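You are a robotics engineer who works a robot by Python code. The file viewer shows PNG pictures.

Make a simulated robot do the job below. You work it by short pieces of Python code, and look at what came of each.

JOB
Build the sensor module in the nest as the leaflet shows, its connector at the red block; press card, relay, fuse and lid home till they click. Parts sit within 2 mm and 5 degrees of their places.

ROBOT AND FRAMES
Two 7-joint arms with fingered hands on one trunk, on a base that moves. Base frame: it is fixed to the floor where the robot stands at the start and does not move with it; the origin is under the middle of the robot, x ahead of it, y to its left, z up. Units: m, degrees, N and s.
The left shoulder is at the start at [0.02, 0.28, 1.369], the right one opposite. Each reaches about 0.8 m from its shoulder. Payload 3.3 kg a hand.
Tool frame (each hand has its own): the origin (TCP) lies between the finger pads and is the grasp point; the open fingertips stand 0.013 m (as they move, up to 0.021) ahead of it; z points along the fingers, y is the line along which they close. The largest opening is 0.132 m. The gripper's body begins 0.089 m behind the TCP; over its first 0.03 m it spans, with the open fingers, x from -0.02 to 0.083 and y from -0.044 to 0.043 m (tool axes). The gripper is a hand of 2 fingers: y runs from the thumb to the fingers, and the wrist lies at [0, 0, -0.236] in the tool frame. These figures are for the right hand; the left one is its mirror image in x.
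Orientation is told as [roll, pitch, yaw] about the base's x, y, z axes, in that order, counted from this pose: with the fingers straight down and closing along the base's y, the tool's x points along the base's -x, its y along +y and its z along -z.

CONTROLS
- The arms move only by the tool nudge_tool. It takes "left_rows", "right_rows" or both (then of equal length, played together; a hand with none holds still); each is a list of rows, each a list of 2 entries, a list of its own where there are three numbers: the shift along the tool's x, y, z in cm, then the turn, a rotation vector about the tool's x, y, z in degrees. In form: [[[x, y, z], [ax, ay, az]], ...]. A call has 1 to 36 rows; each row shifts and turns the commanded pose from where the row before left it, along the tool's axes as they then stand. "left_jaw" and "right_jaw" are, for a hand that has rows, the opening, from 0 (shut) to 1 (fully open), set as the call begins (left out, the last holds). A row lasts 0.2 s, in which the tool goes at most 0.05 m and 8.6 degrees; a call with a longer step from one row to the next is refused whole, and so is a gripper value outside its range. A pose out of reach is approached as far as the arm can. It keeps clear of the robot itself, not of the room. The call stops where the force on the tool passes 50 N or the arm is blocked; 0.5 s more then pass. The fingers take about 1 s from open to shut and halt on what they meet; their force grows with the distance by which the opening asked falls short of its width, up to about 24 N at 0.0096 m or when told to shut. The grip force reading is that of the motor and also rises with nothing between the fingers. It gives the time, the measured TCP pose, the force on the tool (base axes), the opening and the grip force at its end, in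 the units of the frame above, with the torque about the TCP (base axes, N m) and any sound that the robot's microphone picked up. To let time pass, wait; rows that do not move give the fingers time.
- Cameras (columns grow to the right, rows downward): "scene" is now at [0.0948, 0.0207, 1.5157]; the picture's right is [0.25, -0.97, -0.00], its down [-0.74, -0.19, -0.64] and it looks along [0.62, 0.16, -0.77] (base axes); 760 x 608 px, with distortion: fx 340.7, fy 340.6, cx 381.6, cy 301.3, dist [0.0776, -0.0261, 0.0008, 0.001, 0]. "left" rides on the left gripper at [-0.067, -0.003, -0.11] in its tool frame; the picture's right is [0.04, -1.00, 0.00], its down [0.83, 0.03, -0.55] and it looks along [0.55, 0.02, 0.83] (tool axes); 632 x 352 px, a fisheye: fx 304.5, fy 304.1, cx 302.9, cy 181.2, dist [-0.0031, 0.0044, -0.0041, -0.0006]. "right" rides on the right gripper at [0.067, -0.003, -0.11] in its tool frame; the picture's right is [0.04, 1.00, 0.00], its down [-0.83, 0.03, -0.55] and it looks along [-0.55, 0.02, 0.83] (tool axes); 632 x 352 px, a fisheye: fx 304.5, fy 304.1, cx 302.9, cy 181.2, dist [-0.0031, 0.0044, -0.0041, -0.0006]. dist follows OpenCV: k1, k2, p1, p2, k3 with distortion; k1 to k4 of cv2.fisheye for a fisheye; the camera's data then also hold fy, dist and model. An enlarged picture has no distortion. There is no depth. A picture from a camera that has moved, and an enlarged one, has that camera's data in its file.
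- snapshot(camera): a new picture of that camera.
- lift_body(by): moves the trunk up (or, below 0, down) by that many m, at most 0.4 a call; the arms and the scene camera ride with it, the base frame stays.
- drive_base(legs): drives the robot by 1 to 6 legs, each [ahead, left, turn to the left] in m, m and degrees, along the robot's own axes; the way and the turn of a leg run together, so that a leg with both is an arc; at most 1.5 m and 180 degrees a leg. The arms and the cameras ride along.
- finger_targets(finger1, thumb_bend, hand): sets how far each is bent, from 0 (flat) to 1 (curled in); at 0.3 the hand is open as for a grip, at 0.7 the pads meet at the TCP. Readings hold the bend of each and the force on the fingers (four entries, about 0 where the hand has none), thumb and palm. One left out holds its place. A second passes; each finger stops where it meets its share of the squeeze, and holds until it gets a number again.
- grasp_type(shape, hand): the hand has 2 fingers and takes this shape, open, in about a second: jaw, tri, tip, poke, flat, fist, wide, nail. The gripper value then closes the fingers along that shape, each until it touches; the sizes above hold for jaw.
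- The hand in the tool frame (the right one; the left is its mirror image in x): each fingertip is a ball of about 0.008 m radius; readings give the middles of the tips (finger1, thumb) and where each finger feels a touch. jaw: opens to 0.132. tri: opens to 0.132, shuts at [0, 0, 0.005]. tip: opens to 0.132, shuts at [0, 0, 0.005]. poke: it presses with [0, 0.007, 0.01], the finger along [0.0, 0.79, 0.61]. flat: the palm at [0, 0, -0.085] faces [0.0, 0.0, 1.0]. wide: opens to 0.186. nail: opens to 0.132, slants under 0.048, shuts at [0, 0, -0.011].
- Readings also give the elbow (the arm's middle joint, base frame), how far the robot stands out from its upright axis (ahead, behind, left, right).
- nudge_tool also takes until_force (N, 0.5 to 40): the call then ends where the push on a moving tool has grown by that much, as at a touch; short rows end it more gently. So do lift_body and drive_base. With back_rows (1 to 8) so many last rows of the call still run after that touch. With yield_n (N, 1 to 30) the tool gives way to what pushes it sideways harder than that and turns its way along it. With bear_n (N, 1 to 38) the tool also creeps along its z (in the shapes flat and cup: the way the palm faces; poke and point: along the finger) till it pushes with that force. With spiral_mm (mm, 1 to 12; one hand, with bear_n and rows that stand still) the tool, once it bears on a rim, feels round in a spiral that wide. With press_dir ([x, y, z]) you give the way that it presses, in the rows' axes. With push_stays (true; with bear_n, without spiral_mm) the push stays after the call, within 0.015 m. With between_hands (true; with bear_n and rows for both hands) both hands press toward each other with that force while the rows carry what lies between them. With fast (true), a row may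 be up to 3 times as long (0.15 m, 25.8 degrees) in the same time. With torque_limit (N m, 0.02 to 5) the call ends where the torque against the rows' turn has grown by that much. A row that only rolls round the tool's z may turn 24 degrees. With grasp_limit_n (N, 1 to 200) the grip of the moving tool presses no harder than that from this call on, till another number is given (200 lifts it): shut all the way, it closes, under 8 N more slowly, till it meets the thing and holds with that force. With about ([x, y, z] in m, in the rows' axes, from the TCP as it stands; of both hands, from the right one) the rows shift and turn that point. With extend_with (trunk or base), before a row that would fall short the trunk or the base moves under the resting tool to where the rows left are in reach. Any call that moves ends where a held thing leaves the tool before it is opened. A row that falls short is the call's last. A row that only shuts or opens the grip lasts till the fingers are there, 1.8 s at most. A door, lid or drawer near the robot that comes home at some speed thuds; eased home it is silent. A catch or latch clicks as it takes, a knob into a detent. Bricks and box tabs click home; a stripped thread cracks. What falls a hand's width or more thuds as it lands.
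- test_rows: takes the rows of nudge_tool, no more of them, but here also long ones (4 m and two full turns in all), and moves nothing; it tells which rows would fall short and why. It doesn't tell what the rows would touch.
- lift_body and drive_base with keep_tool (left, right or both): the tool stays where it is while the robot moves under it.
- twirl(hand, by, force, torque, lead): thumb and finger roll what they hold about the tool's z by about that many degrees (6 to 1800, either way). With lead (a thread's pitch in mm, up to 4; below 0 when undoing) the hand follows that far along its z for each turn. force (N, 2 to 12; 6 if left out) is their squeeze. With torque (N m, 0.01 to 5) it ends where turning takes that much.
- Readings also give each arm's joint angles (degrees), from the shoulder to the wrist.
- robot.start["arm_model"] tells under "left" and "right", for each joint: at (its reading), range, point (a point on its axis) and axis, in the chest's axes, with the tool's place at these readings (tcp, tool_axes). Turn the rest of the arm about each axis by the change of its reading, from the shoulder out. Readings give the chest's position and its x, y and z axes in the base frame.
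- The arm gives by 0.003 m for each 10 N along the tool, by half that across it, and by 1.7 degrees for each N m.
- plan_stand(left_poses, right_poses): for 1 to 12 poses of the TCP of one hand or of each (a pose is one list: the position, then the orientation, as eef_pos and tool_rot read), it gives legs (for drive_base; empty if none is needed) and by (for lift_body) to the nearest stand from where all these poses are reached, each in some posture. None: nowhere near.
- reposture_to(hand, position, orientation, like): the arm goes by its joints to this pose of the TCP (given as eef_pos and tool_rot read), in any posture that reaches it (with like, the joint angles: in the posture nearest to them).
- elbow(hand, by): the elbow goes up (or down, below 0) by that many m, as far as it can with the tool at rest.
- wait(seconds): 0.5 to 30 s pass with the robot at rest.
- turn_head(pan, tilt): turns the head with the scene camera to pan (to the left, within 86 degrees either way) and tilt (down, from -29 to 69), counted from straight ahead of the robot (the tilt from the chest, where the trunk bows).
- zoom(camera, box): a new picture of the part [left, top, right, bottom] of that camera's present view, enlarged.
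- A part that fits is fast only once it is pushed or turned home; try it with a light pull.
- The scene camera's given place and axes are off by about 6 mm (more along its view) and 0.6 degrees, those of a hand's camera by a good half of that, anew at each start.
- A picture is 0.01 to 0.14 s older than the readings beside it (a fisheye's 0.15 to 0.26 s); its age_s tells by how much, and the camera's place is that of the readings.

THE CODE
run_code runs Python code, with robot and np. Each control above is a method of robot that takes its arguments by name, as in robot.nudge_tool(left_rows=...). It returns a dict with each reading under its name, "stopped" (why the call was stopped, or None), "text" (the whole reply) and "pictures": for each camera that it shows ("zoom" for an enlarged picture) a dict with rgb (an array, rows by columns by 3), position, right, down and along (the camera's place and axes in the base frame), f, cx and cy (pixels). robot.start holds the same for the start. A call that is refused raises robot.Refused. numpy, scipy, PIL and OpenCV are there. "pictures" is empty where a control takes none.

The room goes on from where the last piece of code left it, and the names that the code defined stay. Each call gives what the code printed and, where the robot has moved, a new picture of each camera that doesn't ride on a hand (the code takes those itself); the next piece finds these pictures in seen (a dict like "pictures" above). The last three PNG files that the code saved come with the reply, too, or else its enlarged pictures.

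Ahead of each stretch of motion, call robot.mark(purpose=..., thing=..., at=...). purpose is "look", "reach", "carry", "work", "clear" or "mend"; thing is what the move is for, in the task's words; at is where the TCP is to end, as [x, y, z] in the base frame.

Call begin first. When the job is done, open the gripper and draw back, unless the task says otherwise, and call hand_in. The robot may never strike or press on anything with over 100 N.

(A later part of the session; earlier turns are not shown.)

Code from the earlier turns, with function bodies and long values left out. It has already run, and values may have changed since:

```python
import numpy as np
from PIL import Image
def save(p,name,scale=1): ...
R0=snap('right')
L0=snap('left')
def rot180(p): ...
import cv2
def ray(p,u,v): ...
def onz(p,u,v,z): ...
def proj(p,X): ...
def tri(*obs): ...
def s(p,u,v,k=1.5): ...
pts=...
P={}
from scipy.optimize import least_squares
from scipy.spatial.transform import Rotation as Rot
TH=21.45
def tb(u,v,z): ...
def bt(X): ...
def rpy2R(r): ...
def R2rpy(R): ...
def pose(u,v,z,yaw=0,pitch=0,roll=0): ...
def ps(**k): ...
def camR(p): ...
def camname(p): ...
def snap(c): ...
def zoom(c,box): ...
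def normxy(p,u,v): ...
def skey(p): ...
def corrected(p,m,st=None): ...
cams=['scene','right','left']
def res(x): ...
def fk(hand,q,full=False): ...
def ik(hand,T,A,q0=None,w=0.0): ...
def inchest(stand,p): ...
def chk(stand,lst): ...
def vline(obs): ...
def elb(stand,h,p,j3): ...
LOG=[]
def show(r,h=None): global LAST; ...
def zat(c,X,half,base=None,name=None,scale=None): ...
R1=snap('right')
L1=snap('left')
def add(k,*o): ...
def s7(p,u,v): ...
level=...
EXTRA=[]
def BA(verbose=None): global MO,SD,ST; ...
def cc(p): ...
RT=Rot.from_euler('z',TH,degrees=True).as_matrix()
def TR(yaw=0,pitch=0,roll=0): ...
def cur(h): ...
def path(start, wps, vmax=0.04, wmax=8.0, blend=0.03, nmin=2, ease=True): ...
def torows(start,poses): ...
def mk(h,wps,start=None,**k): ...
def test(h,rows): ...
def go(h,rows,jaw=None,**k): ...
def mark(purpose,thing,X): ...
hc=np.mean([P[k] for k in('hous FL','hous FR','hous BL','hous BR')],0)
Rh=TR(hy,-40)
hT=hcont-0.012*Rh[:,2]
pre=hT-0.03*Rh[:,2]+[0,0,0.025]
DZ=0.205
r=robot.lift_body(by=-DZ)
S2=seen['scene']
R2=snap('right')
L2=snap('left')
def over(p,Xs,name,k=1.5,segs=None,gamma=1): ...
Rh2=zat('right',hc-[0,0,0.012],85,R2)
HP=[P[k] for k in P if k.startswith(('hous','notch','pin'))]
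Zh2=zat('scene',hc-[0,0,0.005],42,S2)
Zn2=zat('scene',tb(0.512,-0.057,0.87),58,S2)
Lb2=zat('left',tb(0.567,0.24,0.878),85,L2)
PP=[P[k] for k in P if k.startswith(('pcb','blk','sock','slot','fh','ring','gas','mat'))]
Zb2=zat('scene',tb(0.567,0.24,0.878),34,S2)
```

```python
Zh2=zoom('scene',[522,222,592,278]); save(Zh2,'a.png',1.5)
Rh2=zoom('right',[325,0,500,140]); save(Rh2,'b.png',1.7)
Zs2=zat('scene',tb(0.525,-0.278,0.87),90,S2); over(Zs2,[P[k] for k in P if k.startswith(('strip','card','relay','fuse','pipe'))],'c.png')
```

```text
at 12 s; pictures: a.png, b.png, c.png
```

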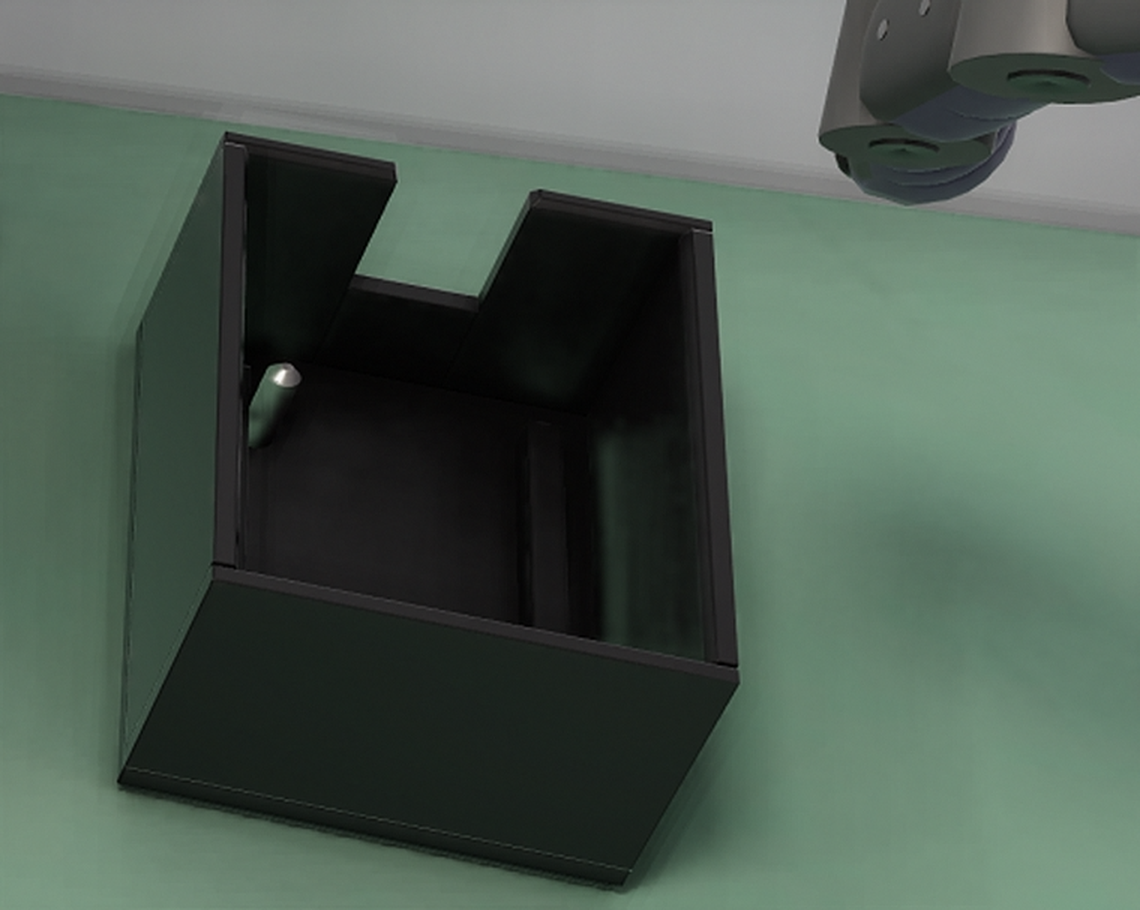

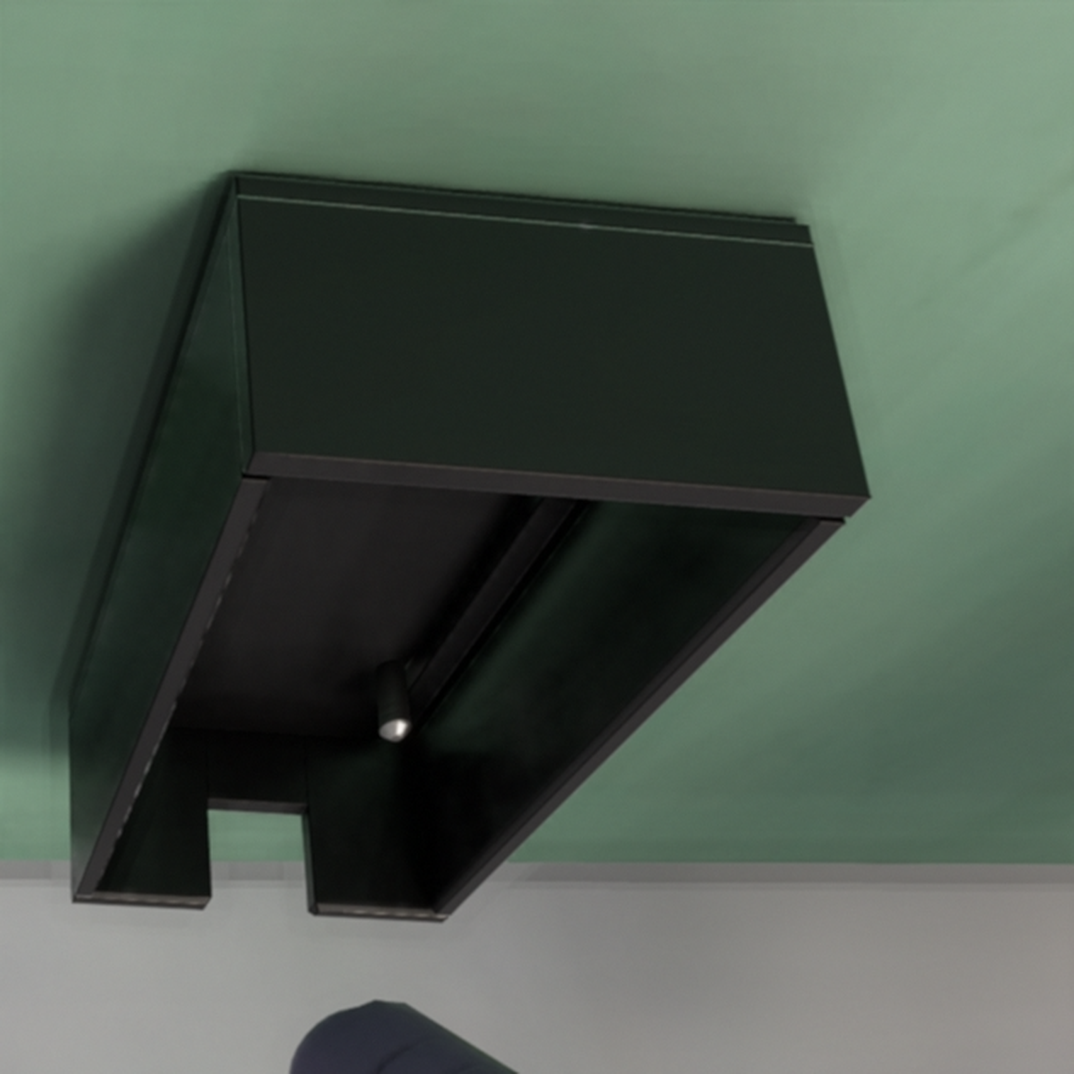

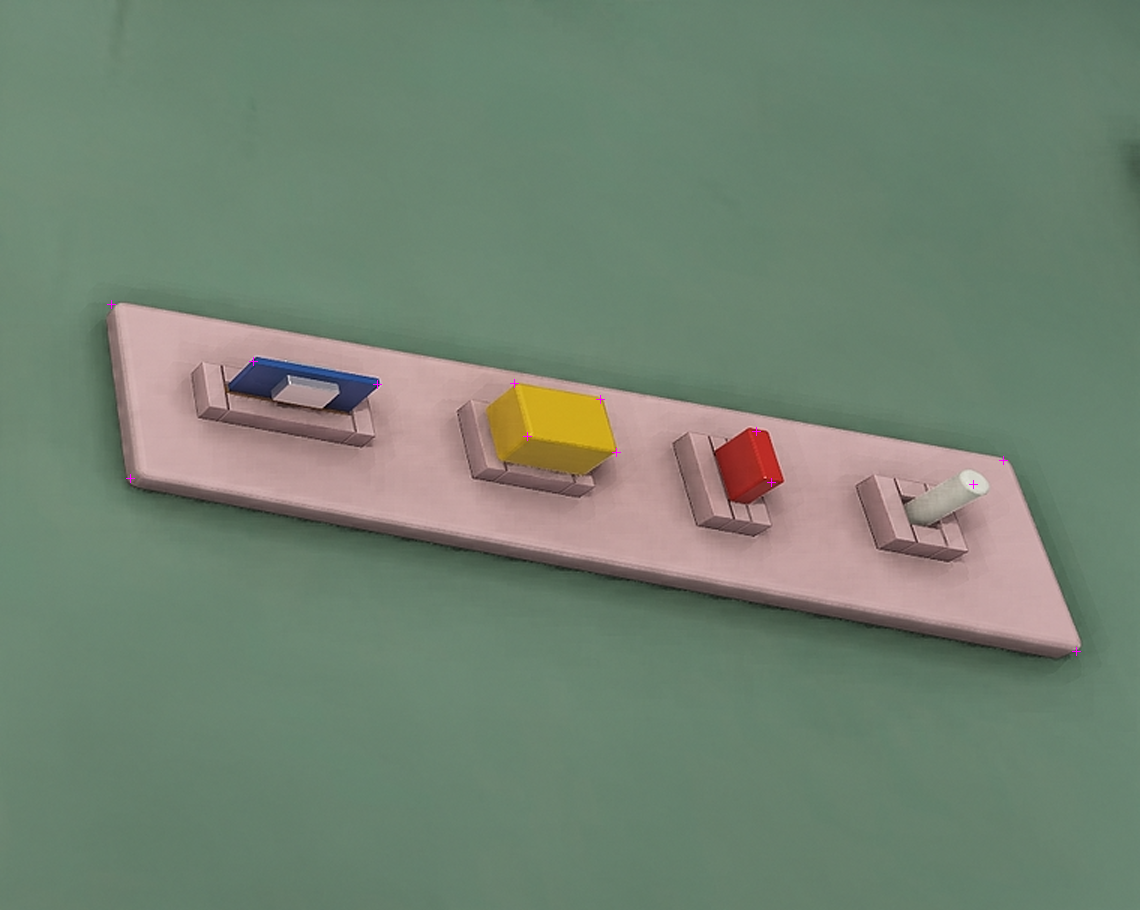

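```python
add('screwFL',s(Zn2,165,562));add('screwBL',s(Zn2,218,194));add('screwBR',s(Zn2,998,330));add('screwFR',s(Zn2,1008,720))
add('wallBL',s(Zn2,280,147));add('wallBR',s(Zn2,953,264));add('wallFR',s(Zn2,960,733));add('wallFL',s(Zn2,219,596))
add('pcb FL',s(Zb2,155,588),s7(Lb2,482,806));add('pcb FR',s(Zb2,842,714),s7(Lb2,952,760));add('pcb BR',s(Zb2,1001,363),s7(Lb2,889,436));add('pcb BL',s(Zb2,345,249),s7(Lb2,359,493))
add('pcb h1',s(Zb2,275,545));add('pcb h2',s(Zb2,870,487),s7(Lb2,864,583)); add('ring',s(Zb2,458,272),s7(Lb2,478,550))
add('gas BL',s(Zb2,215,767),s7(Lb2,622,907)); add('gas BR',s(Zb2,796,894),s7(Lb2,987,858))
add('sock BL',s(Zb2,610,477),s7(Lb2,706,674)); add('sock BR',s(Zb2,780,508),s7(Lb2,834,660)); add('sock FR',s(Zb2,734,604),s7(Lb2,853,745)); add('sock FL',s(Zb2,560,571),s7(Lb2,729,756))
add('slot BL',s(Zb2,603,283),s7(Lb2,577,505)); add('slot BR',s(Zb2,887,334),s7(Lb2,808,480)); add('slot FL',s(Zb2,575,333),s7(Lb2,595,560)); add('slot FR',s(Zb2,860,387),s7(Lb2,821,536))
add('blk BL',s(Zb2,304,280),s7(Lb2,410,655)); add('blk BR',s(Zb2,422,299),s7(Lb2,501,642)); add('blk FR',s(Zb2,370,394),s7(Lb2,537,738)); add('blk FL',s(Zb2,252,375),s7(Lb2,447,746))
add('fh FL',s(Zb2,384,566),s7(Lb2,621,788)); add('fh BL',s(Zb2,447,450),s7(Lb2,587,682)); add('fh BR',s(Zb2,522,462),s7(Lb2,641,677)); add('fh FR',s(Zb2,460,580),s7(Lb2,674,782))
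add('pipe top',s(Zs2,975,482)); add('card L',s(Zs2,255,359)); add('card R',s(Zs2,380,382))
add('h2 FL',s(Zh2,213,581),s7(Rh2,871,497)); add('h2 FR',s(Zh2,739,683),s7(Rh2,255,452)); add('h2 BR',s(Zh2,712,221),s7(Rh2,72,902)); add('h2 BL',s(Zh2,226,132),s7(Rh2,444,922))
add('h2 FLb',s(Zh2,118,784),s7(Rh2,808,225)); add('h2 FRb',s(Zh2,624,884),s7(Rh2,235,177)); add('h2 pin',s(Zh2,287,367),s7(Rh2,398,733))
add('h2 nL',s(Zh2,348,286),s7(Rh2,308,803)); add('h2 nR',s(Zh2,477,310),s7(Rh2,208,798))
level+= [['h2 FL','h2 FR','h2 BR','h2 BL','hous FL'],['h2 FLb','h2 FRb','hous FLb']]
BA(['h2','screw','wall','pcb','hous'])
hc=np.mean([P[k] for k in('h2 FL','h2 FR','h2 BL','h2 BR')],0); d=bt(P['h2 BL']+P['h2 BR']-P['h2 FL']-P['h2 FR']); hy=np.degrees(np.arctan2(d[1],d[0])); print(bt(hc),hy)
print('leaflet foot',[bt(onz(cc(R2),(u+.5)/2-.5,(v+.5)/2-.5,0.861)) for u,v in((1128,191),(1228,100))])
```

```text
cost 245.5 n 340
scene [ 2.2  1.2 -5.8  4.1 21.5  4.9] +- [1.3 1.5 1.4 1.8 1.6 1.9]
right [  2.4  -0.1  -3.    0.2 -17.9  17.8] +- [1.4 1.2 1.2 1.8 1.7 1.8]
left [ 7.4 -2.2 -3.7  1.9 -4.5 13.4] +- [1.3 1.3 1.4 2.5 2.3 2.1]
  st scene [ 0.096 -0.015  1.516] [-0.2  0.9  0.7  1.7  2.6 -0.4]
  st right [ 0.219 -0.274  1.208] [-1.2 -1.5  0.8 -1.3  1.3 -2.9]
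  st scene [0.273 0.01  1.516] [ 0.7 -1.1 -0.1  0.2 -0.3  1.1]
  st right [ 0.47  -0.198  1.208] [ 2.1 -2.3 -0.9 -2.8 -2.5 -1.9]
  st scene [0.283 0.009 1.312] [-0.3  0.2 -0.6 -1.5 -3.2 -1.4]
  st left [0.467 0.029 1.266] [-0.2  0.3  0.4  1.3  0.7 -0.5]
  st left [0.612 0.168 1.265] [ 0.4 -0.3 -0.2 -0.7 -1.2 -1. ]
  st left [0.612 0.168 1.06 ] [ 0.3 -0.5 -0.2 -0.7 -0.2 -0.4]
  st right [ 0.694 -0.28   0.982] [-1.6  4.2  0.1  2.   0.9  3.6]
hous FL    [ 808.7 -271.1  888.4] [1.5 1.6 1.5] [0.3 1.7 0.4 0.4]
hous FR    [ 804.6 -326.9  888.8] [1.6 1.6 1.5] [0.1 1.  0.2 0.1]
hous BR    [ 887.1 -333.5  888.7] [1.8 1.7 1.5] [0.2 1.5 0.2 0.4]
hous FLb   [ 808.9 -271.5  856. ] [1.5 1.6 1.5] [0.7 0.4 0.3 0.4]
hous FRb   [ 804.8 -327.7  856.1] [1.7 1.6 1.6] [0.3 1.6 0.1]
pcb FL     [552.  266.3 875.7] [1.2 1.2 1.4] [0.1 0.1 0.2 0.1 0.1 0.2]
pcb FR     [550.8 198.4 875.3] [1.2 1.2 1.4] [0.4 0.3 0.1 0.2 0.  0.1]
pcb BR     [592.7 197.9 875.5] [1.2 1.2 1.4] [0.2 0.1 0.1 0.1 0.1 0.2]
pcb BL     [593.9 265.7 875.7] [1.3 1.3 1.4] [0.1 0.1 0.  0.1 0.1 0.1]
pcb h1     [558.8 257.4 875.6] [1.2 1.2 1.4] [0.  0.1 0.1 0.3 0. ]
pcb h2     [576.  205.  875.6] [1.2 1.2 1.4] [0.1 0.3 0.2 0.2 0.  0.1]
screwFL    [483.8  -8.8 874.7] [1.2 1.2 1.5] [0.1 0.2 0.1 0.5 0.4]
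screwBL    [542.4  -9.6 874.8] [1.2 1.2 1.4] [0.3 0.2 0.2 0.2 0.2]
screwFR    [ 482.2 -121.6  875.1] [1.3 1.3 1.4] [0.3 1.2 0.1 0.4 0.4]
wallBL     [548.4 -17.4 880.6] [1.3 1.2 1.4] [0.2 0.3 0.2 0.3 0.1]
wallFL     [477.8 -16.4 880.3] [1.2 1.2 1.5] [0.3 0.4 0.2 0.6 0.5]
screwBR    [ 540.8 -122.5  875.1] [1.3 1.3 1.4] [0.1 0.2 0.3 0.5]
wallBR     [ 547.  -114.9  880.7] [1.3 1.3 1.4] [0.2 0.3 0.5 0.4]
wallFR     [ 476.6 -113.9  880.6] [1.3 1.3 1.5] [0.3 0.2 0.5 0.2]
hous BL    [ 891.2 -277.4  888.8] [1.7 1.6 1.5] [0.2 0.3 0.4]
h2 FL      [ 792.  -189.8  887.9] [1.4 1.5 1.5] [0.4 0.3]
h2 FR      [ 786.3 -246.7  887.5] [1.5 1.5 1.5] [0.5 0.2]
h2 BR      [ 870.  -256.2  887.7] [1.8 1.6 1.5] [0.3 0.2]
h2 BL      [ 875.5 -199.4  888.1] [1.6 1.6 1.5] [0.2 0.5]
h2 FLb     [ 791.7 -189.9  855.7] [1.4 1.5 1.5] [0.1 0. ]
h2 FRb     [ 785.9 -246.7  855.5] [1.5 1.5 1.5] [0.5 0.5]
h2 pin     [ 855.2 -211.   869.4] [1.6 1.6 1.5] [0.1 0.1]
h2 nL      [ 871.3 -219.7  870.5] [1.7 1.6 1.6] [0.  0.1]
h2 nR      [ 870.3 -235.2  870.1] [1.8 1.6 1.6] [0.  0.1]
[ 0.8309 -0.223   0.8878] -6.53339371526631
leaflet foot [array([ 0.8499, -0.0665,  0.861 ]), array([ 0.7822, -0.0658,  0.861 ])]
at 12 s; pictures: none, as the robot has not moved
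```

```python
h2={k:pts.pop(k) for k in list(pts) if k.startswith('h2')}
level=level[:-2]
MO={c:np.zeros(6) for c in cams}; ST={}
BA(['screw','wall','pcb','hous'])
HM={'FL':(-40.6,27.5,31.3),'FR':(-40.6,-27.5,31.3),'BR':(40.6,-27.5,31.3),'BL':(40.6,27.5,31.3),'FLb':(-40.6,27.5,0),'FRb':(-40.6,-27.5,0)}
def fitpose(obs,X0,R0=None,free=(1,1,1,1,1,1),pr=True):
    # obs: list of (model point mm, p,u,v)
    R0=RT if R0 is None else R0; free=np.array(free,bool)
    O=[(np.array(m)/1000,cc(p),u,v) for m,p,u,v in obs]; RY=[ray(q,u,v) for m,q,u,v in O]
    def un(y):
        x=np.zeros(6); x[free]=y; return X0+RT@x[:3],RT@Rot.from_rotvec(x[3:]).as_matrix()@RT.T@R0
    def f(y):
        X,R=un(y); r=[]
        for (m,q,u,v),(o,d) in zip(O,RY):
            w=X+R@m-o; L=np.linalg.norm(w); r+=list((w/L-d)*np.linalg.norm(X0-o)*1000)
        return np.array(r)
    so=least_squares(f,np.zeros(free.sum()),x_scale=0.001); X,R=un(so.x)
    if pr: print('pose tab',np.round(bt(X)*1000,1),'rpy',np.round(Rot.from_matrix(RT.T@R).as_euler('xyz',degrees=True),2),'res',np.round(np.linalg.norm(so.fun.reshape(-1,3),axis=1),2))
    return X,R
for j in (0,1):
    fitpose([(HM[k],*h2['h2 '+k][j]) for k in HM],tb(0.82,-0.22,0.86))
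    fitpose([(HM[k],*h2['h2 '+k][j]) for k in HM],tb(0.82,-0.22,0.8608),free=(1,1,0,0,0,1))
for k in h2: 
    X,e=tri(*[(cc(p),u,v) for p,u,v in h2[k]]); print(k,np.round(bt(X)*1000,1),e)
print({k:v for k,v in R2.items() if k!='rgb'})
def camfromtool(h,r):
    T=np.array(r[h+'_eef_pos']);R=rpy2R(r[h+'_tool_rot']); return T,R
T,R=camfromtool('right',LAST); print(R.T@(R2['position']-T), R.T@camR(R2))
T,R=camfromtool('right',robot.start); print(R.T@(R0['position']-T), R.T@camR(R0))
```

```text
cost 78.8 n 322
scene [ 4.5 -0.6 -1.6 -0.8  4.7 -6. ] +- [1.4 1.7 1.8 2.1 1.9 2.1]
right [ 1.7  1.   2.3 -0.4  0.   5.1] +- [1.5 1.5 1.8 1.9 2.  2. ]
left [1.4 0.3 0.1 2.1 2.  0.7] +- [1.3 1.5 1.8 2.5 2.4 2.3]
  st scene [ 0.096 -0.015  1.516] [ 0.2  0.2  0.1 -0.5  0.4 -0.2]
  st right [ 0.219 -0.274  1.208] [-0.2 -0.3  0.1 -0.6  0.3 -0. ]
  st scene [0.273 0.01  1.516] [ 0.1 -0.5  0.   0.1 -0.5  0.1]
  st right [ 0.47  -0.198  1.208] [ 0.2  0.5 -0.1  1.   0.  -0.6]
  st scene [0.283 0.009 1.312] [-0.1  0.1 -0.1  0.2  0.1  0.2]
  st left [0.467 0.029 1.266] [-0.1 -0.4  0.  -0.7  0.1  0.1]
  st left [0.612 0.168 1.265] [ 0.1  0.1 -0.2  0.2 -0.7  0.1]
  st left [0.612 0.168 1.06 ] [-0.2  0.2  0.2  0.3  0.4 -0.2]
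hous FL    [ 805.4 -255.3  891.8] [2.2 1.8 2.2] [0.1 2.  0.1 0.1]
hous FR    [ 802.5 -310.2  891.8] [2.2 1.8 2.2] [0.2 1.  0.1 0. ]
hous BR    [ 883.3 -314.9  891.8] [2.5 1.9 2.2] [0.2 0.8 0.1 0.1]
hous FLb   [ 805.  -255.3  860.6] [2.2 1.8 2.3] [0.3 0.8 0.2 0.1]
hous FRb   [ 801.6 -310.5  860.7] [2.4 1.8 2.3] [0.2 0.5 0.1]
pcb FL     [546.8 273.  874.9] [1.4 1.3 1.9] [0.1 0.1 0.2 0.2 0.  0.2]
pcb FR     [546.7 205.1 874.5] [1.4 1.3 1.9] [0.3 0.2 0.1 0.2 0.  0.1]
pcb BR     [588.4 205.3 874.6] [1.4 1.3 1.9] [0.1 0.2 0.1 0.  0.1 0.3]
pcb BL     [588.5 273.1 874.8] [1.4 1.4 1.9] [0.1 0.2 0.1 0.1 0.1 0.1]
pcb h1     [553.7 264.2 874.8] [1.4 1.3 1.9] [0.  0.2 0.1 0.2 0. ]
pcb h2     [571.6 212.1 874.8] [1.4 1.3 1.9] [0.  0.2 0.2 0.1 0.1 0.1]
screwFL    [483.   -2.6 875. ] [1.4 1.3 2. ] [0.1 0.3 0.1 0.1 0.1]
screwBL    [541.   -2.2 875.2] [1.5 1.3 2. ] [0.3 0.3 0.1 0.1 0.1]
screwFR    [ 483.6 -114.8  875. ] [1.5 1.4 1.9] [0.1 1.3 0.1 0.2 0.1]
wallBL     [547.2  -9.9 880.8] [1.5 1.3 2. ] [0.2 0.3 0.1 0.2 0.1]
wallFL     [477.2 -10.3 880.5] [1.4 1.3 1.9] [0.2 0.2 0.1 0.2 0.2]
screwBR    [ 541.6 -114.5  875.1] [1.6 1.4 2. ] [0.1 0.2 0.  0.1]
wallBR     [ 547.7 -106.8  880.7] [1.6 1.4 2. ] [0.2 0.3 0.2 0.1]
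wallFR     [ 477.9 -107.2  880.6] [1.5 1.3 1.9] [0.3 0.1 0.  0.1]
hous BL    [ 886.6 -259.9  891.9] [2.4 1.9 2.2] [0.1 0.1 0.1]
pose tab [ 821.7 -204.1  859.9] rpy [-0.06 -0.09 -5.27] res [0.06 0.07 0.06 0.1  0.17 0.06]
pose tab [ 820.6 -203.6  860.8] rpy [ 0.    0.   -5.27] res [0.09 0.13 0.08 0.13 0.13 0.15]
pose tab [ 829.4 -229.2  860. ] rpy [-0.19  0.06 -5.27] res [0.07 0.07 0.1  0.13 0.09 0.05]
pose tab [ 828.7 -229.5  860.8] rpy [ 0.   0.  -5.2] res [0.35 0.33 0.45 0.36 0.38 0.18]
h2 FL [ 810.  -181.7  871.4] [1.8, 1.8]
h2 FR [ 815.6 -244.5  861.1] [0.9, 0.9]
h2 BR [ 903.9 -254.3  865.6] [5.8, 5.8]
h2 BL [ 899.6 -191.9  871.9] [4.9, 4.9]
h2 FLb [ 810.4 -182.3  835.6] [0.0, 0.0]
h2 FRb [ 813.5 -245.1  826.1] [1.6, 1.6]
h2 pin [ 882.2 -204.5  848.5] [3.2, 3.2]
h2 nL [ 900.4 -213.9  849.3] [4.1, 4.1]
h2 nR [ 902.3 -231.   847. ] [4.3, 4.3]
{'position': array([ 0.7479, -0.007 ,  0.9816]), 'right': array([-0.3443,  0.9384, -0.0281]), 'down': array([0.2569, 0.1229, 0.9586]), 'along': array([ 0.9031,  0.3228, -0.2834]), 'f': 304.5, 'cx': 302.9, 'cy': 181.2, 'fy': 304.1, 'dist': array([-0.0031,  0.0044, -0.0041, -0.0006]), 'model': 'fisheye', 'age_s': 0.216, 'cam': 'right'}
[ 0.0655 -0.0014 -0.1082] [[ 0.0427 -0.8316 -0.5537]
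 [ 0.9991  0.0351  0.0244]
 [-0.0009 -0.5543  0.8323]]
[ 0.0657 -0.0015 -0.1106] [[ 0.0399 -0.833  -0.5518]
 [ 0.9992  0.0332  0.0223]
 [-0.0002 -0.5522  0.8337]]
at 12 s; pictures: none, as the robot has not moved
```

```python
hc=tb(0.821,-0.2037,0.8606); hy=-5.3
Rh=TR(hy,-40); hT=np.array([hc[0],hc[1],0.882])-0.012*Rh[:,2]
pre=hT-0.015*Rh[:,2]+[0,0,0.022]
mark('reach','housing',hT)
rows=mk('right',[(pre,Rh)],vmax=0.025); test('right',rows)
r=go('right',rows); print(bt(pre))
S3=snap('scene'); R3=snap('right')
HB=[[(-40.6,27.5,31.3),(-40.6,-27.5,31.3),(40.6,-27.5,31.3),(40.6,27.5,31.3),(-40.6,27.5,31.3),(-40.6,27.5,0),(-40.6,-27.5,0),(-40.6,-27.5,31.3)]]
def place(model,X,R): return [np.array(sg)/1000@R.T+X for sg in model]
def Rz(a): return Rot.from_euler('z',TH+a,degrees=True).as_matrix()
Rh3=zat('right',hc+[0,0,0.02],125,R3); over(Rh3,[],'a.png',segs=place(HB,hc,Rz(hy)))
Zh3=zat('scene',hc+[0,0,0.02],45,S3); over(Zh3,[],'b.png',segs=place(HB,hc,Rz(hy)))
```

```text
test 6 rows: every row is in reach
right fingertips at the last pose, as now bent (base frame): [[0.812, 0.157, 0.92], [0.841, 0.058, 0.92]]
t 14.0 stopped: None
  right tab [ 0.8063 -0.2002  0.9234] rot [ -0.1  -39.7   -5.35] F [-0.2, 0.6, 0.2] M [-0.02, 0.0, 0.04] w 0.084 gf 0.0
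    q [89.3, 12.8, -82.2, 63.5, -66.7, -35.8, 42.3] elbow [ 0.4738 -0.3365  1.1575] tips [[0.0001, 0.0514, 0.0052], [0.0002, -0.0521, 0.0047]]
   ["right joints allow a turn about the tool's z of: [290.0, -250.0]", 'stops so far: 1']
   chest [ 0.1894 -0.0067  1.1643]
[ 0.8037 -0.2021  0.9247]
at 14 s; pictures: scene, a.png, b.png
```

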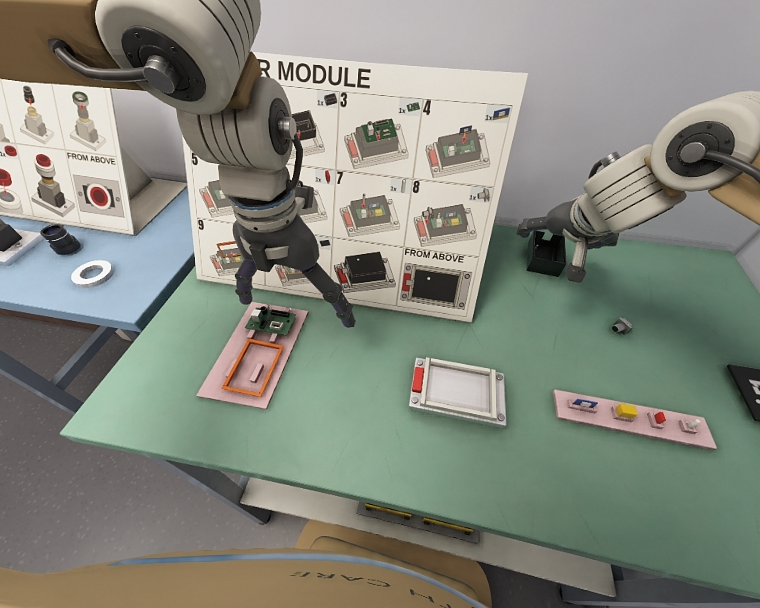

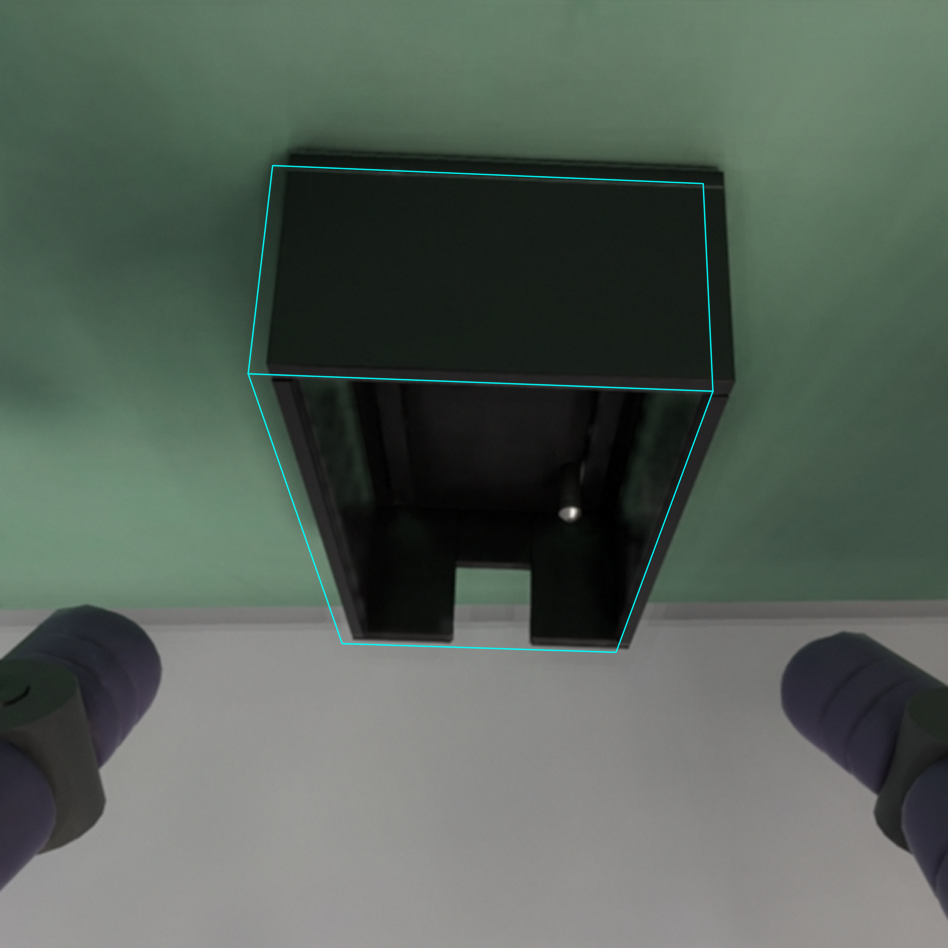

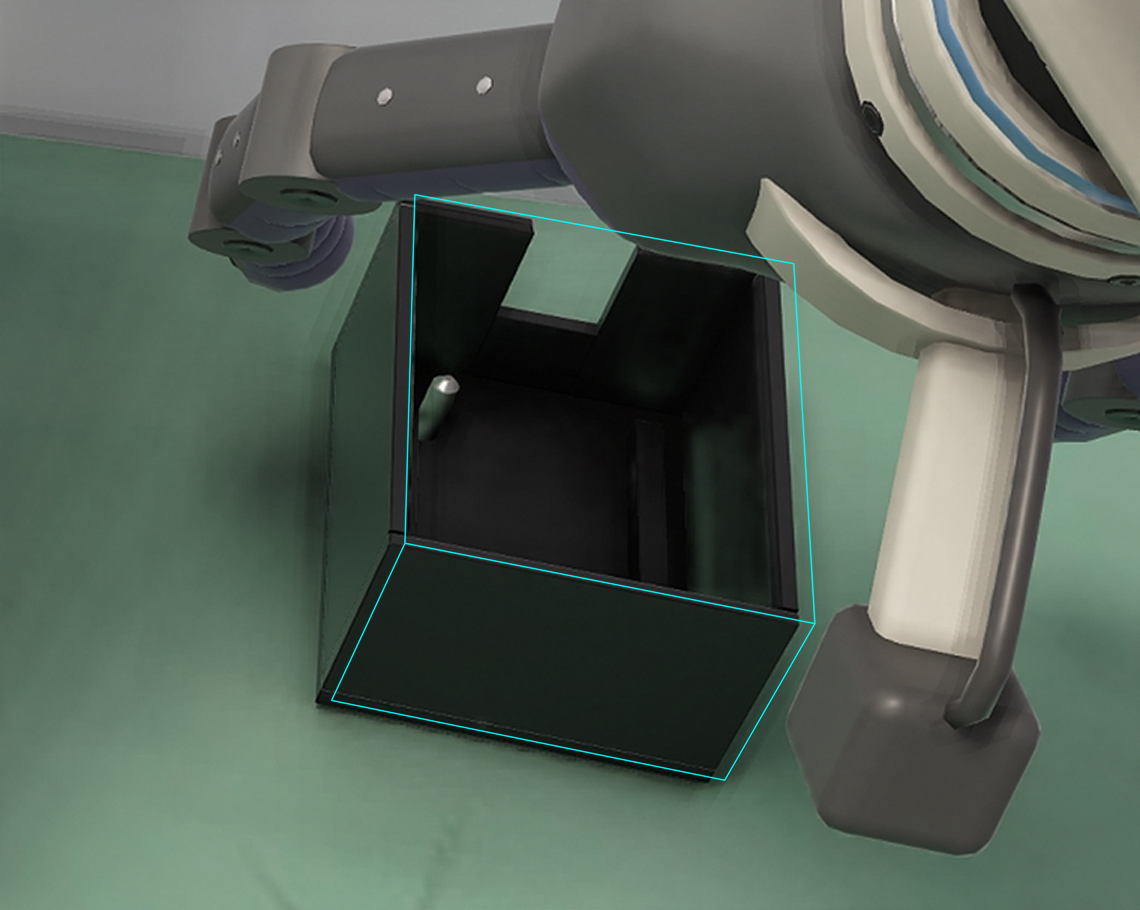

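```python
add('h3 FL',s(Zh3,388,547),s(Rh3,735,380)); add('h3 FR',s(Zh3,799,626),s(Rh3,267,362)); add('h3 BL',s(Zh3,400,201),s(Rh3,629,648)); add('h3 FLb',s(Zh3,316,703),s(Rh3,724,172)); add('h3 FRb',s(Zh3,711,782),s(Rh3,290,153))
add('h3 pin',s(Zh3,447,379),s(Rh3,570,515)); add('h3 nL',s(Zh3,497,317),s(Rh3,531,566)); add('h3 nR',s(Zh3,596,335),s(Rh3,455,563))
level+=[['h3 FL','h3 FR','h3 BL','hous FL'],['h3 FLb','h3 FRb','hous FLb']]
BA(['h3','screwFL'])
NOM={}
for h,sg in(('right',1),('left',-1)):
    Rc=np.array([[0.04,1.0*sg,0.0],[-0.83*sg,0.03,-0.55],[-0.55*sg,0.02,0.83]]).T
    NOM[h]=[np.array([0.067*sg,-0.003,-0.11]),None]
# nominal camera axes from the mean of readings
def relcam(h,r,p):
    T,R=camfromtool(h,r); return R.T@(p['position']-T),R.T@camR(p)
MEAS={'right':[(robot.start,R0),(LOG[0],R1),(LOG[2],R2),(LOG[3],R3)],'left':[(robot.start,L0),(LOG[0],L1),(LOG[2],L2)]}
def updnom(pr=False):
    for h in MEAS:
        a=[relcam(h,r,p) for r,p in MEAS[h]]
        NOM[h][1]=Rot.from_matrix([x[1] for x in a]).mean().as_matrix()
        if pr:
            print(h,np.round(np.array([x[0] for x in a])*1000,1).tolist()); print(np.round([Rot.from_matrix(x[1]@NOM[h][1].T).as_rotvec(degrees=True) for x in a],2).tolist()); print(NOM[h][1].T)
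updnom(True)
def toolof(p,st=True):
    h=p['cam']; o=np.array(p['position']); Rc=camR(p)
    if st and skey(p) in ST: x=ST[skey(p)]; o=o+x[:3]; Rc=Rot.from_rotvec(x[3:]).as_matrix()@Rc
    R=Rc@NOM[h][1].T; return o-R@NOM[h][0],R
def ballsegs(p,T,R,tips,r=0.008):
    out=[]; o=cc(p)['position']
    for t in tips:
        c=T+R@np.array(t); d=(c-o)/np.linalg.norm(c-o); a=np.cross(d,[0.3,0.5,0.8]); a/=np.linalg.norm(a); b=np.cross(d,a)
        out.append([c+r*(np.cos(x)*a+np.sin(x)*b) for x in np.linspace(0,2*np.pi,40)])
    return out
T,R=toolof(R3); print(bt(T),R2rpy(R)-[0,0,TH])
Rf3=zoom('right',[150,70,450,240]); over(Rf3,[],'a.png',1.8,segs=ballsegs(Rf3,T,R,LAST['right_fingertips']))
over(Zh3,[],'b.png',segs=ballsegs(Zh3,T,R,LAST['right_fingertips']))
```

```text
cost 82.0 n 338
scene [ 4.6 -0.5 -1.3 -0.9  4.3 -5.9] +- [1.3 1.5 1.5 1.9 1.7 1.9]
right [1.8 1.  2.6 0.1 0.4 4.9] +- [1.4 1.3 1.4 1.8 1.8 1.9]
left [1.3 0.2 0.3 2.1 2.1 0.5] +- [1.3 1.3 1.6 2.5 2.3 2.2]
  st scene [ 0.096 -0.015  1.516] [ 0.2  0.2  0.1 -0.7  0.4 -0.2]
  st right [ 0.219 -0.274  1.208] [-0.2 -0.2  0.1 -0.6  0.1 -0.1]
  st scene [0.273 0.01  1.516] [ 0.1 -0.5  0.  -0.  -0.5  0.2]
  st right [ 0.47  -0.198  1.208] [ 0.2  0.5 -0.1  1.1 -0.2 -0.7]
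  st scene [0.283 0.009 1.312] [-0.2  0.1 -0.1  0.1  0.1  0.2]
  st left [0.467 0.029 1.266] [-0.1 -0.4  0.  -0.7  0.1  0.1]
  st left [0.612 0.168 1.265] [ 0.1  0.1 -0.2  0.2 -0.7  0.2]
  st left [0.612 0.168 1.06 ] [-0.2  0.2  0.2  0.3  0.4 -0.2]
  st scene [0.283 0.009 1.311] [-0.   0.  -0.   0.4  0.  -0.2]
  st right [ 0.684 -0.191  0.965] [ 0.  -0.   0.  -0.3  0.4  0.3]
screwFL    [483.   -2.5 874.8] [1.2 1.2 1.6] [0.1 0.3 0.1 0.1 0.1]
h3 FL      [ 782.  -170.1  891.5] [1.6 1.5 1.6] [0.1 0.1]
h3 FR      [ 776.8 -224.6  891.6] [1.8 1.5 1.7] [0.2 0.1]
h3 BL      [ 861.9 -177.5  891.6] [1.9 1.6 1.7] [0.1 0.2]
h3 FLb     [ 782.  -170.   860.3] [1.6 1.5 1.7] [0.1 0. ]
h3 FRb     [ 776.8 -224.7  860.4] [1.8 1.5 1.7] [0.2 0.1]
h3 pin     [ 845.  -189.4  872.2] [2.1 1.6 1.9] [0.3 0.3]
h3 nL      [ 857.7 -197.   875.7] [2.2 1.6 1.9] [0.1 0.1]
h3 nR      [ 858.3 -212.3  874.4] [2.5 1.6 2. ] [0.3 0.3]
right [[65.7, -1.5, -110.6], [66.9, -2.9, -109.9], [65.5, -1.4, -108.2], [68.1, -2.6, -110.6]]
[[-0.04, 0.12, 0.05], [0.13, 0.11, 0.06], [-0.08, -0.02, -0.11], [-0.01, -0.22, 0.01]]
[[ 0.0408  0.9992  0.0005]
 [-0.8318  0.0342 -0.554 ]
 [-0.5535  0.0222  0.8325]]
left [[-67.2, -3.2, -110.7], [-67.1, -3.0, -110.5], [-67.6, -4.4, -110.5]]
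[[-0.01, -0.13, -0.07], [-0.01, 0.03, 0.05], [0.02, 0.09, 0.02]]
[[ 0.041  -0.9992  0.0001]
 [ 0.8335  0.0342 -0.5514]
 [ 0.551   0.0227  0.8342]]
[ 0.8054 -0.1997  0.9236] [ -0.0954 -39.8917  -5.3341]
at 14 s; pictures: a.png, b.png
```

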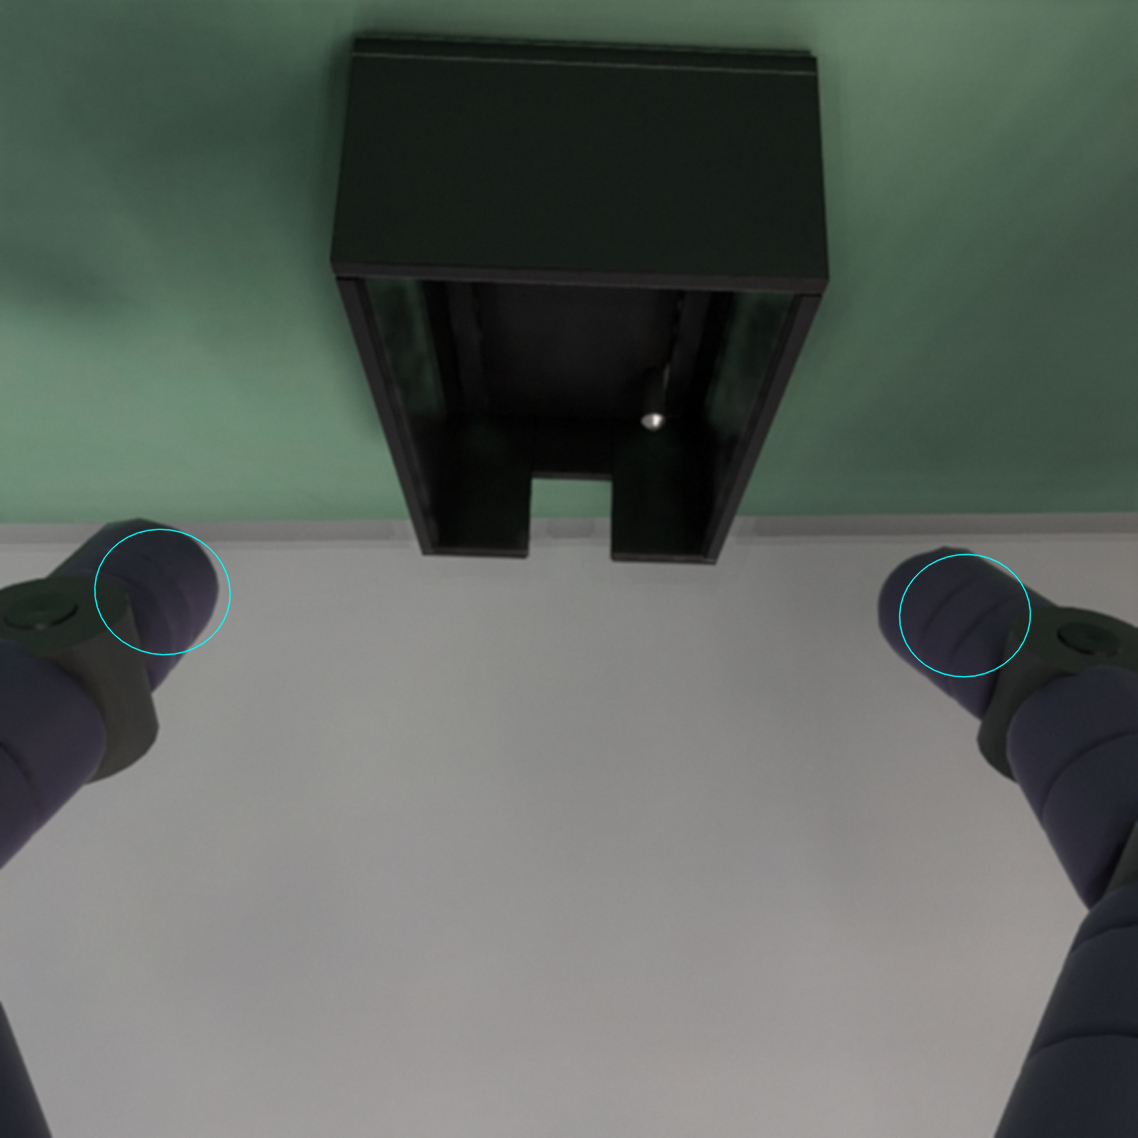

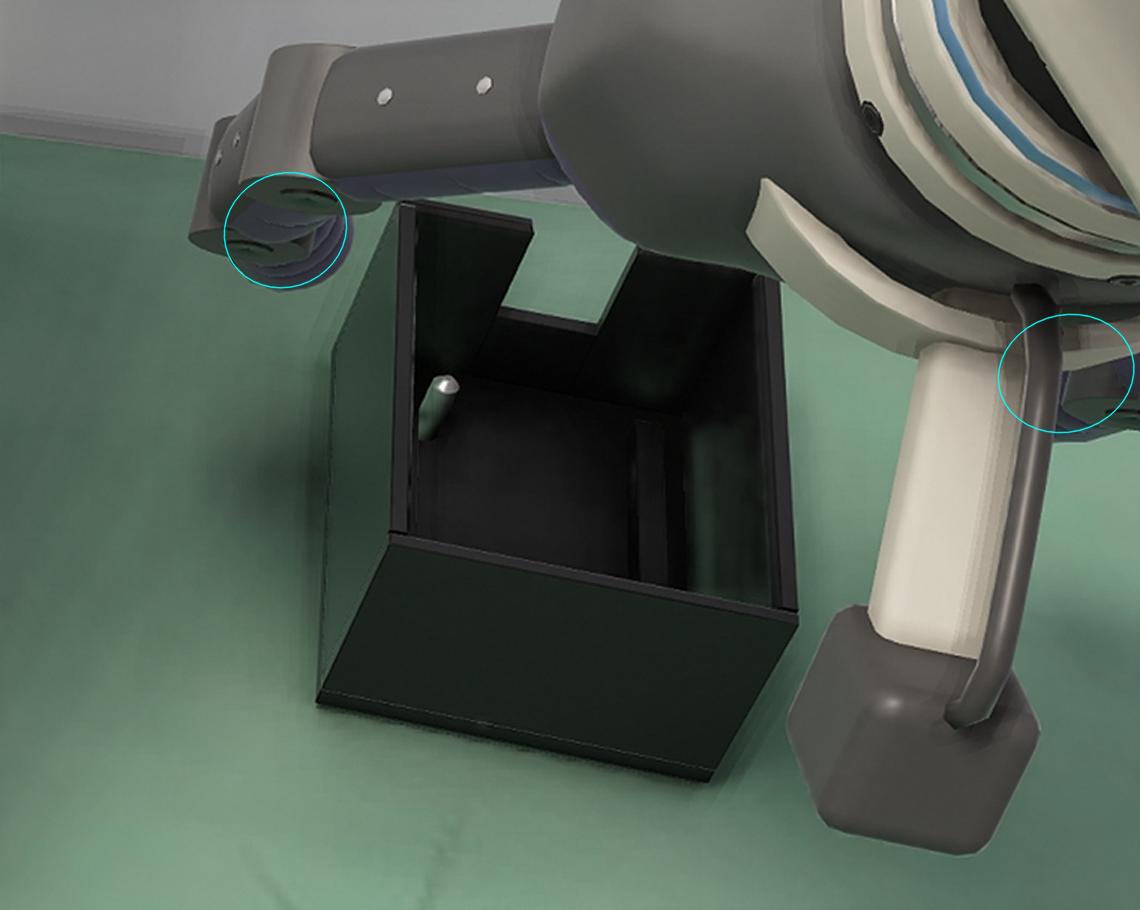

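```python
import inspect
TIPOBS=[('right',LAST['right_fingertips'][1],*s(Rf3,150,582,1.8)),('right',LAST['right_fingertips'][0],*s(Rf3,945,610,1.8))]
def BA(verbose=None,stv=False):
    global MO,ST
    names=[k for k in pts if len(pts[k])>=2]; sts=[]; rep={}; O=[]
    for i,k in enumerate(names):
        for p,u,v in pts[k]:
            key=skey(p)
            if key not in rep: rep[key]=p; sts.append(key)
            O.append((i,sts.index(key),normxy(p,u,v),max(1.2/p['f'],0.0003) if p['cam']=='scene' else max(1.0/p['f'],0.0006)))
    I=np.array([o[0] for o in O]);J=np.array([o[1] for o in O]);N=np.array([o[2] for o in O]);SG=np.array([o[3] for o in O])
    Rs_=np.array([camR(rep[k]) for k in sts]);Os=np.array([rep[k]['position'] for k in sts]);ci=np.array([cams.index(k[0]) for k in sts]);ns=len(sts)
    LV=[[names.index(k) for k in g if k in names] for g in level]
    TO=[(cams.index(h),NOM[h][1].T@(np.array(t)-NOM[h][0]),normxy(p,u,v)) for h,t,p,u,v in TIPOBS]
    def res(x,parts=False):
        m=x[:18].reshape(3,6); st=x[18:18+6*ns].reshape(-1,6); X=x[18+6*ns:].reshape(-1,3)
        o=Os+np.einsum('nij,nj->ni',Rs_,m[ci,:3])+st[:,:3]; Rm=Rot.from_rotvec(m[:,3:]).as_matrix()
        R=Rot.from_rotvec(st[:,3:]).as_matrix()@Rs_@Rm[ci]
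        d=np.einsum('nji,nj->ni',R[J],X[I]-o[J]); L=np.linalg.norm(d,axis=1)[:,None]; e=(d/L-N)/SG[:,None]
        tr=[]
        for c,w,n in TO:
            q=Rm[c].T@(w-m[c,:3]); l=np.linalg.norm(q); tr.append((q/l-n)*l/0.0004)
        if parts: return np.linalg.norm((d/L-N)*L,axis=1)*1000,np.array(tr)*0.4
        n2=(e**2).sum(1); e=e*np.sqrt(2*4*(np.sqrt(1+n2/4)-1)/np.maximum(n2,1e-9)+(n2<1e-9))[:,None]
        r=[e.ravel(),(m/np.array([[.004,.004,.006,.007,.007,.007],[.002,.002,.003,.004,.004,.004],[.002,.002,.003,.004,.004,.004]])).ravel(),(st/np.array([.0004]*3+[.001]*3)).ravel()]+tr
        for g in LV: r.append((X[g,2]-X[g,2].mean())/0.0003)
        Xd=dict(zip(names,X))
        for f in EXTRA: r.append(np.atleast_1d(f(Xd)))
        return np.concatenate(r)
    x0=np.concatenate([MO[c] for c in cams]+[ST.get(k,np.zeros(6)) for k in sts]+[tri(*[(cc(p),u,v) for p,u,v in pts[k]])[0] for k in names])
    sol=least_squares(res,x0,x_scale=0.001,max_nfev=25)
    x=sol.x; sd=np.sqrt(np.diag(np.linalg.inv(sol.jac.T@sol.jac)))
    MO={c:x[6*i:6*i+6] for i,c in enumerate(cams)}; ST={k:x[18+6*i:24+6*i] for i,k in enumerate(sts)}
    print('cost',round(sol.cost,1),'n',len(O))
    for i,c in enumerate(cams): print(c,np.round(MO[c]*1000,1),'+-',np.round(sd[6*i:6*i+6]*1000,1))
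    for k in sts: 
        if stv or np.abs(ST[k][:3]).max()>0.0005: print('  st',k[0],np.round(bt(k[1:4]),3),np.round(ST[k]*1000,1))
    e,tr=res(x,True); print('tips res',np.round(tr[:,:2],2).tolist())
    for i,k in enumerate(names):
        P[k]=x[18+6*ns+3*i:21+6*ns+3*i]
        if verbose is True or (verbose and k.startswith(tuple(verbose))): print(f'{k:10s}',np.round(bt(P[k])*1000,1),np.round(sd[18+6*ns+3*i:21+6*ns+3*i]*1000,1),np.round(e[I==i],1))
BA(['h3','screwFL'])
L3=snap('left'); T,R=toolof(L3)
Lf3a=zoom('left',[110,140,180,210]); over(Lf3a,[],'a.png',1.5,segs=ballsegs(Lf3a,T,R,LAST['left_fingertips']))
Lf3b=zoom('left',[425,128,495,198]); over(Lf3b,[],'b.png',1.5,segs=ballsegs(Lf3b,T,R,LAST['left_fingertips']))
Zf3=zoom('scene',[225,245,375,340]); over(Zf3,[],'c.png',1.5,segs=ballsegs(Zf3,T,R,LAST['left_fingertips']))
for q in (Lf3a,Lf3b): print(proj(cc(q),[T+R@np.array(t) for t in LAST['left_fingertips']])*1.5)
```

```text
cost 86.1 n 338
scene [ 3.6 -1.3 -1.  -0.6  4.  -7. ] +- [0.9 1.  0.8 1.5 1.4 1.4]
right [ 3.7  2.   2.3 -0.3  0.5  4. ] +- [0.4 0.3 0.6 1.5 1.5 1.4]
left [ 0.1  0.8 -0.4  2.5  3.2  0. ] +- [0.8 1.  0.9 2.1 2.  1.7]
tips res [[-0.04, 0.24], [0.24, -0.24]]
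screwFL    [483.5  -1.3 876.1] [0.6 0.5 0.8] [0.1 0.3 0.1 0.1 0.1]
h3 FL      [ 781.7 -168.2  892.8] [1.  0.6 0.8] [0.1 0.1]
h3 FR      [ 776.7 -222.6  892.9] [1.1 0.5 0.8] [0.2 0.1]
h3 BL      [ 861.6 -175.5  893. ] [1.2 0.7 0.8] [0.1 0.2]
h3 FLb     [ 781.7 -168.2  861.7] [1.  0.6 0.9] [0.1 0. ]
h3 FRb     [ 776.7 -222.7  861.8] [1.1 0.5 0.9] [0.2 0.1]
h3 pin     [ 844.8 -187.5  873.5] [1.6 0.7 1.1] [0.3 0.3]
h3 nL      [ 857.5 -195.   877. ] [1.7 0.7 1.1] [0.1 0.1]
h3 nR      [ 858.  -210.3  875.8] [2.  0.7 1.3] [0.3 0.3]
[[ 569.8982  429.6031]
 [3946.4291  307.2414]]
[[-2931.1089   570.0833]
 [  421.4607   448.59  ]]
at 14 s; pictures: a.png, b.png, c.png
```

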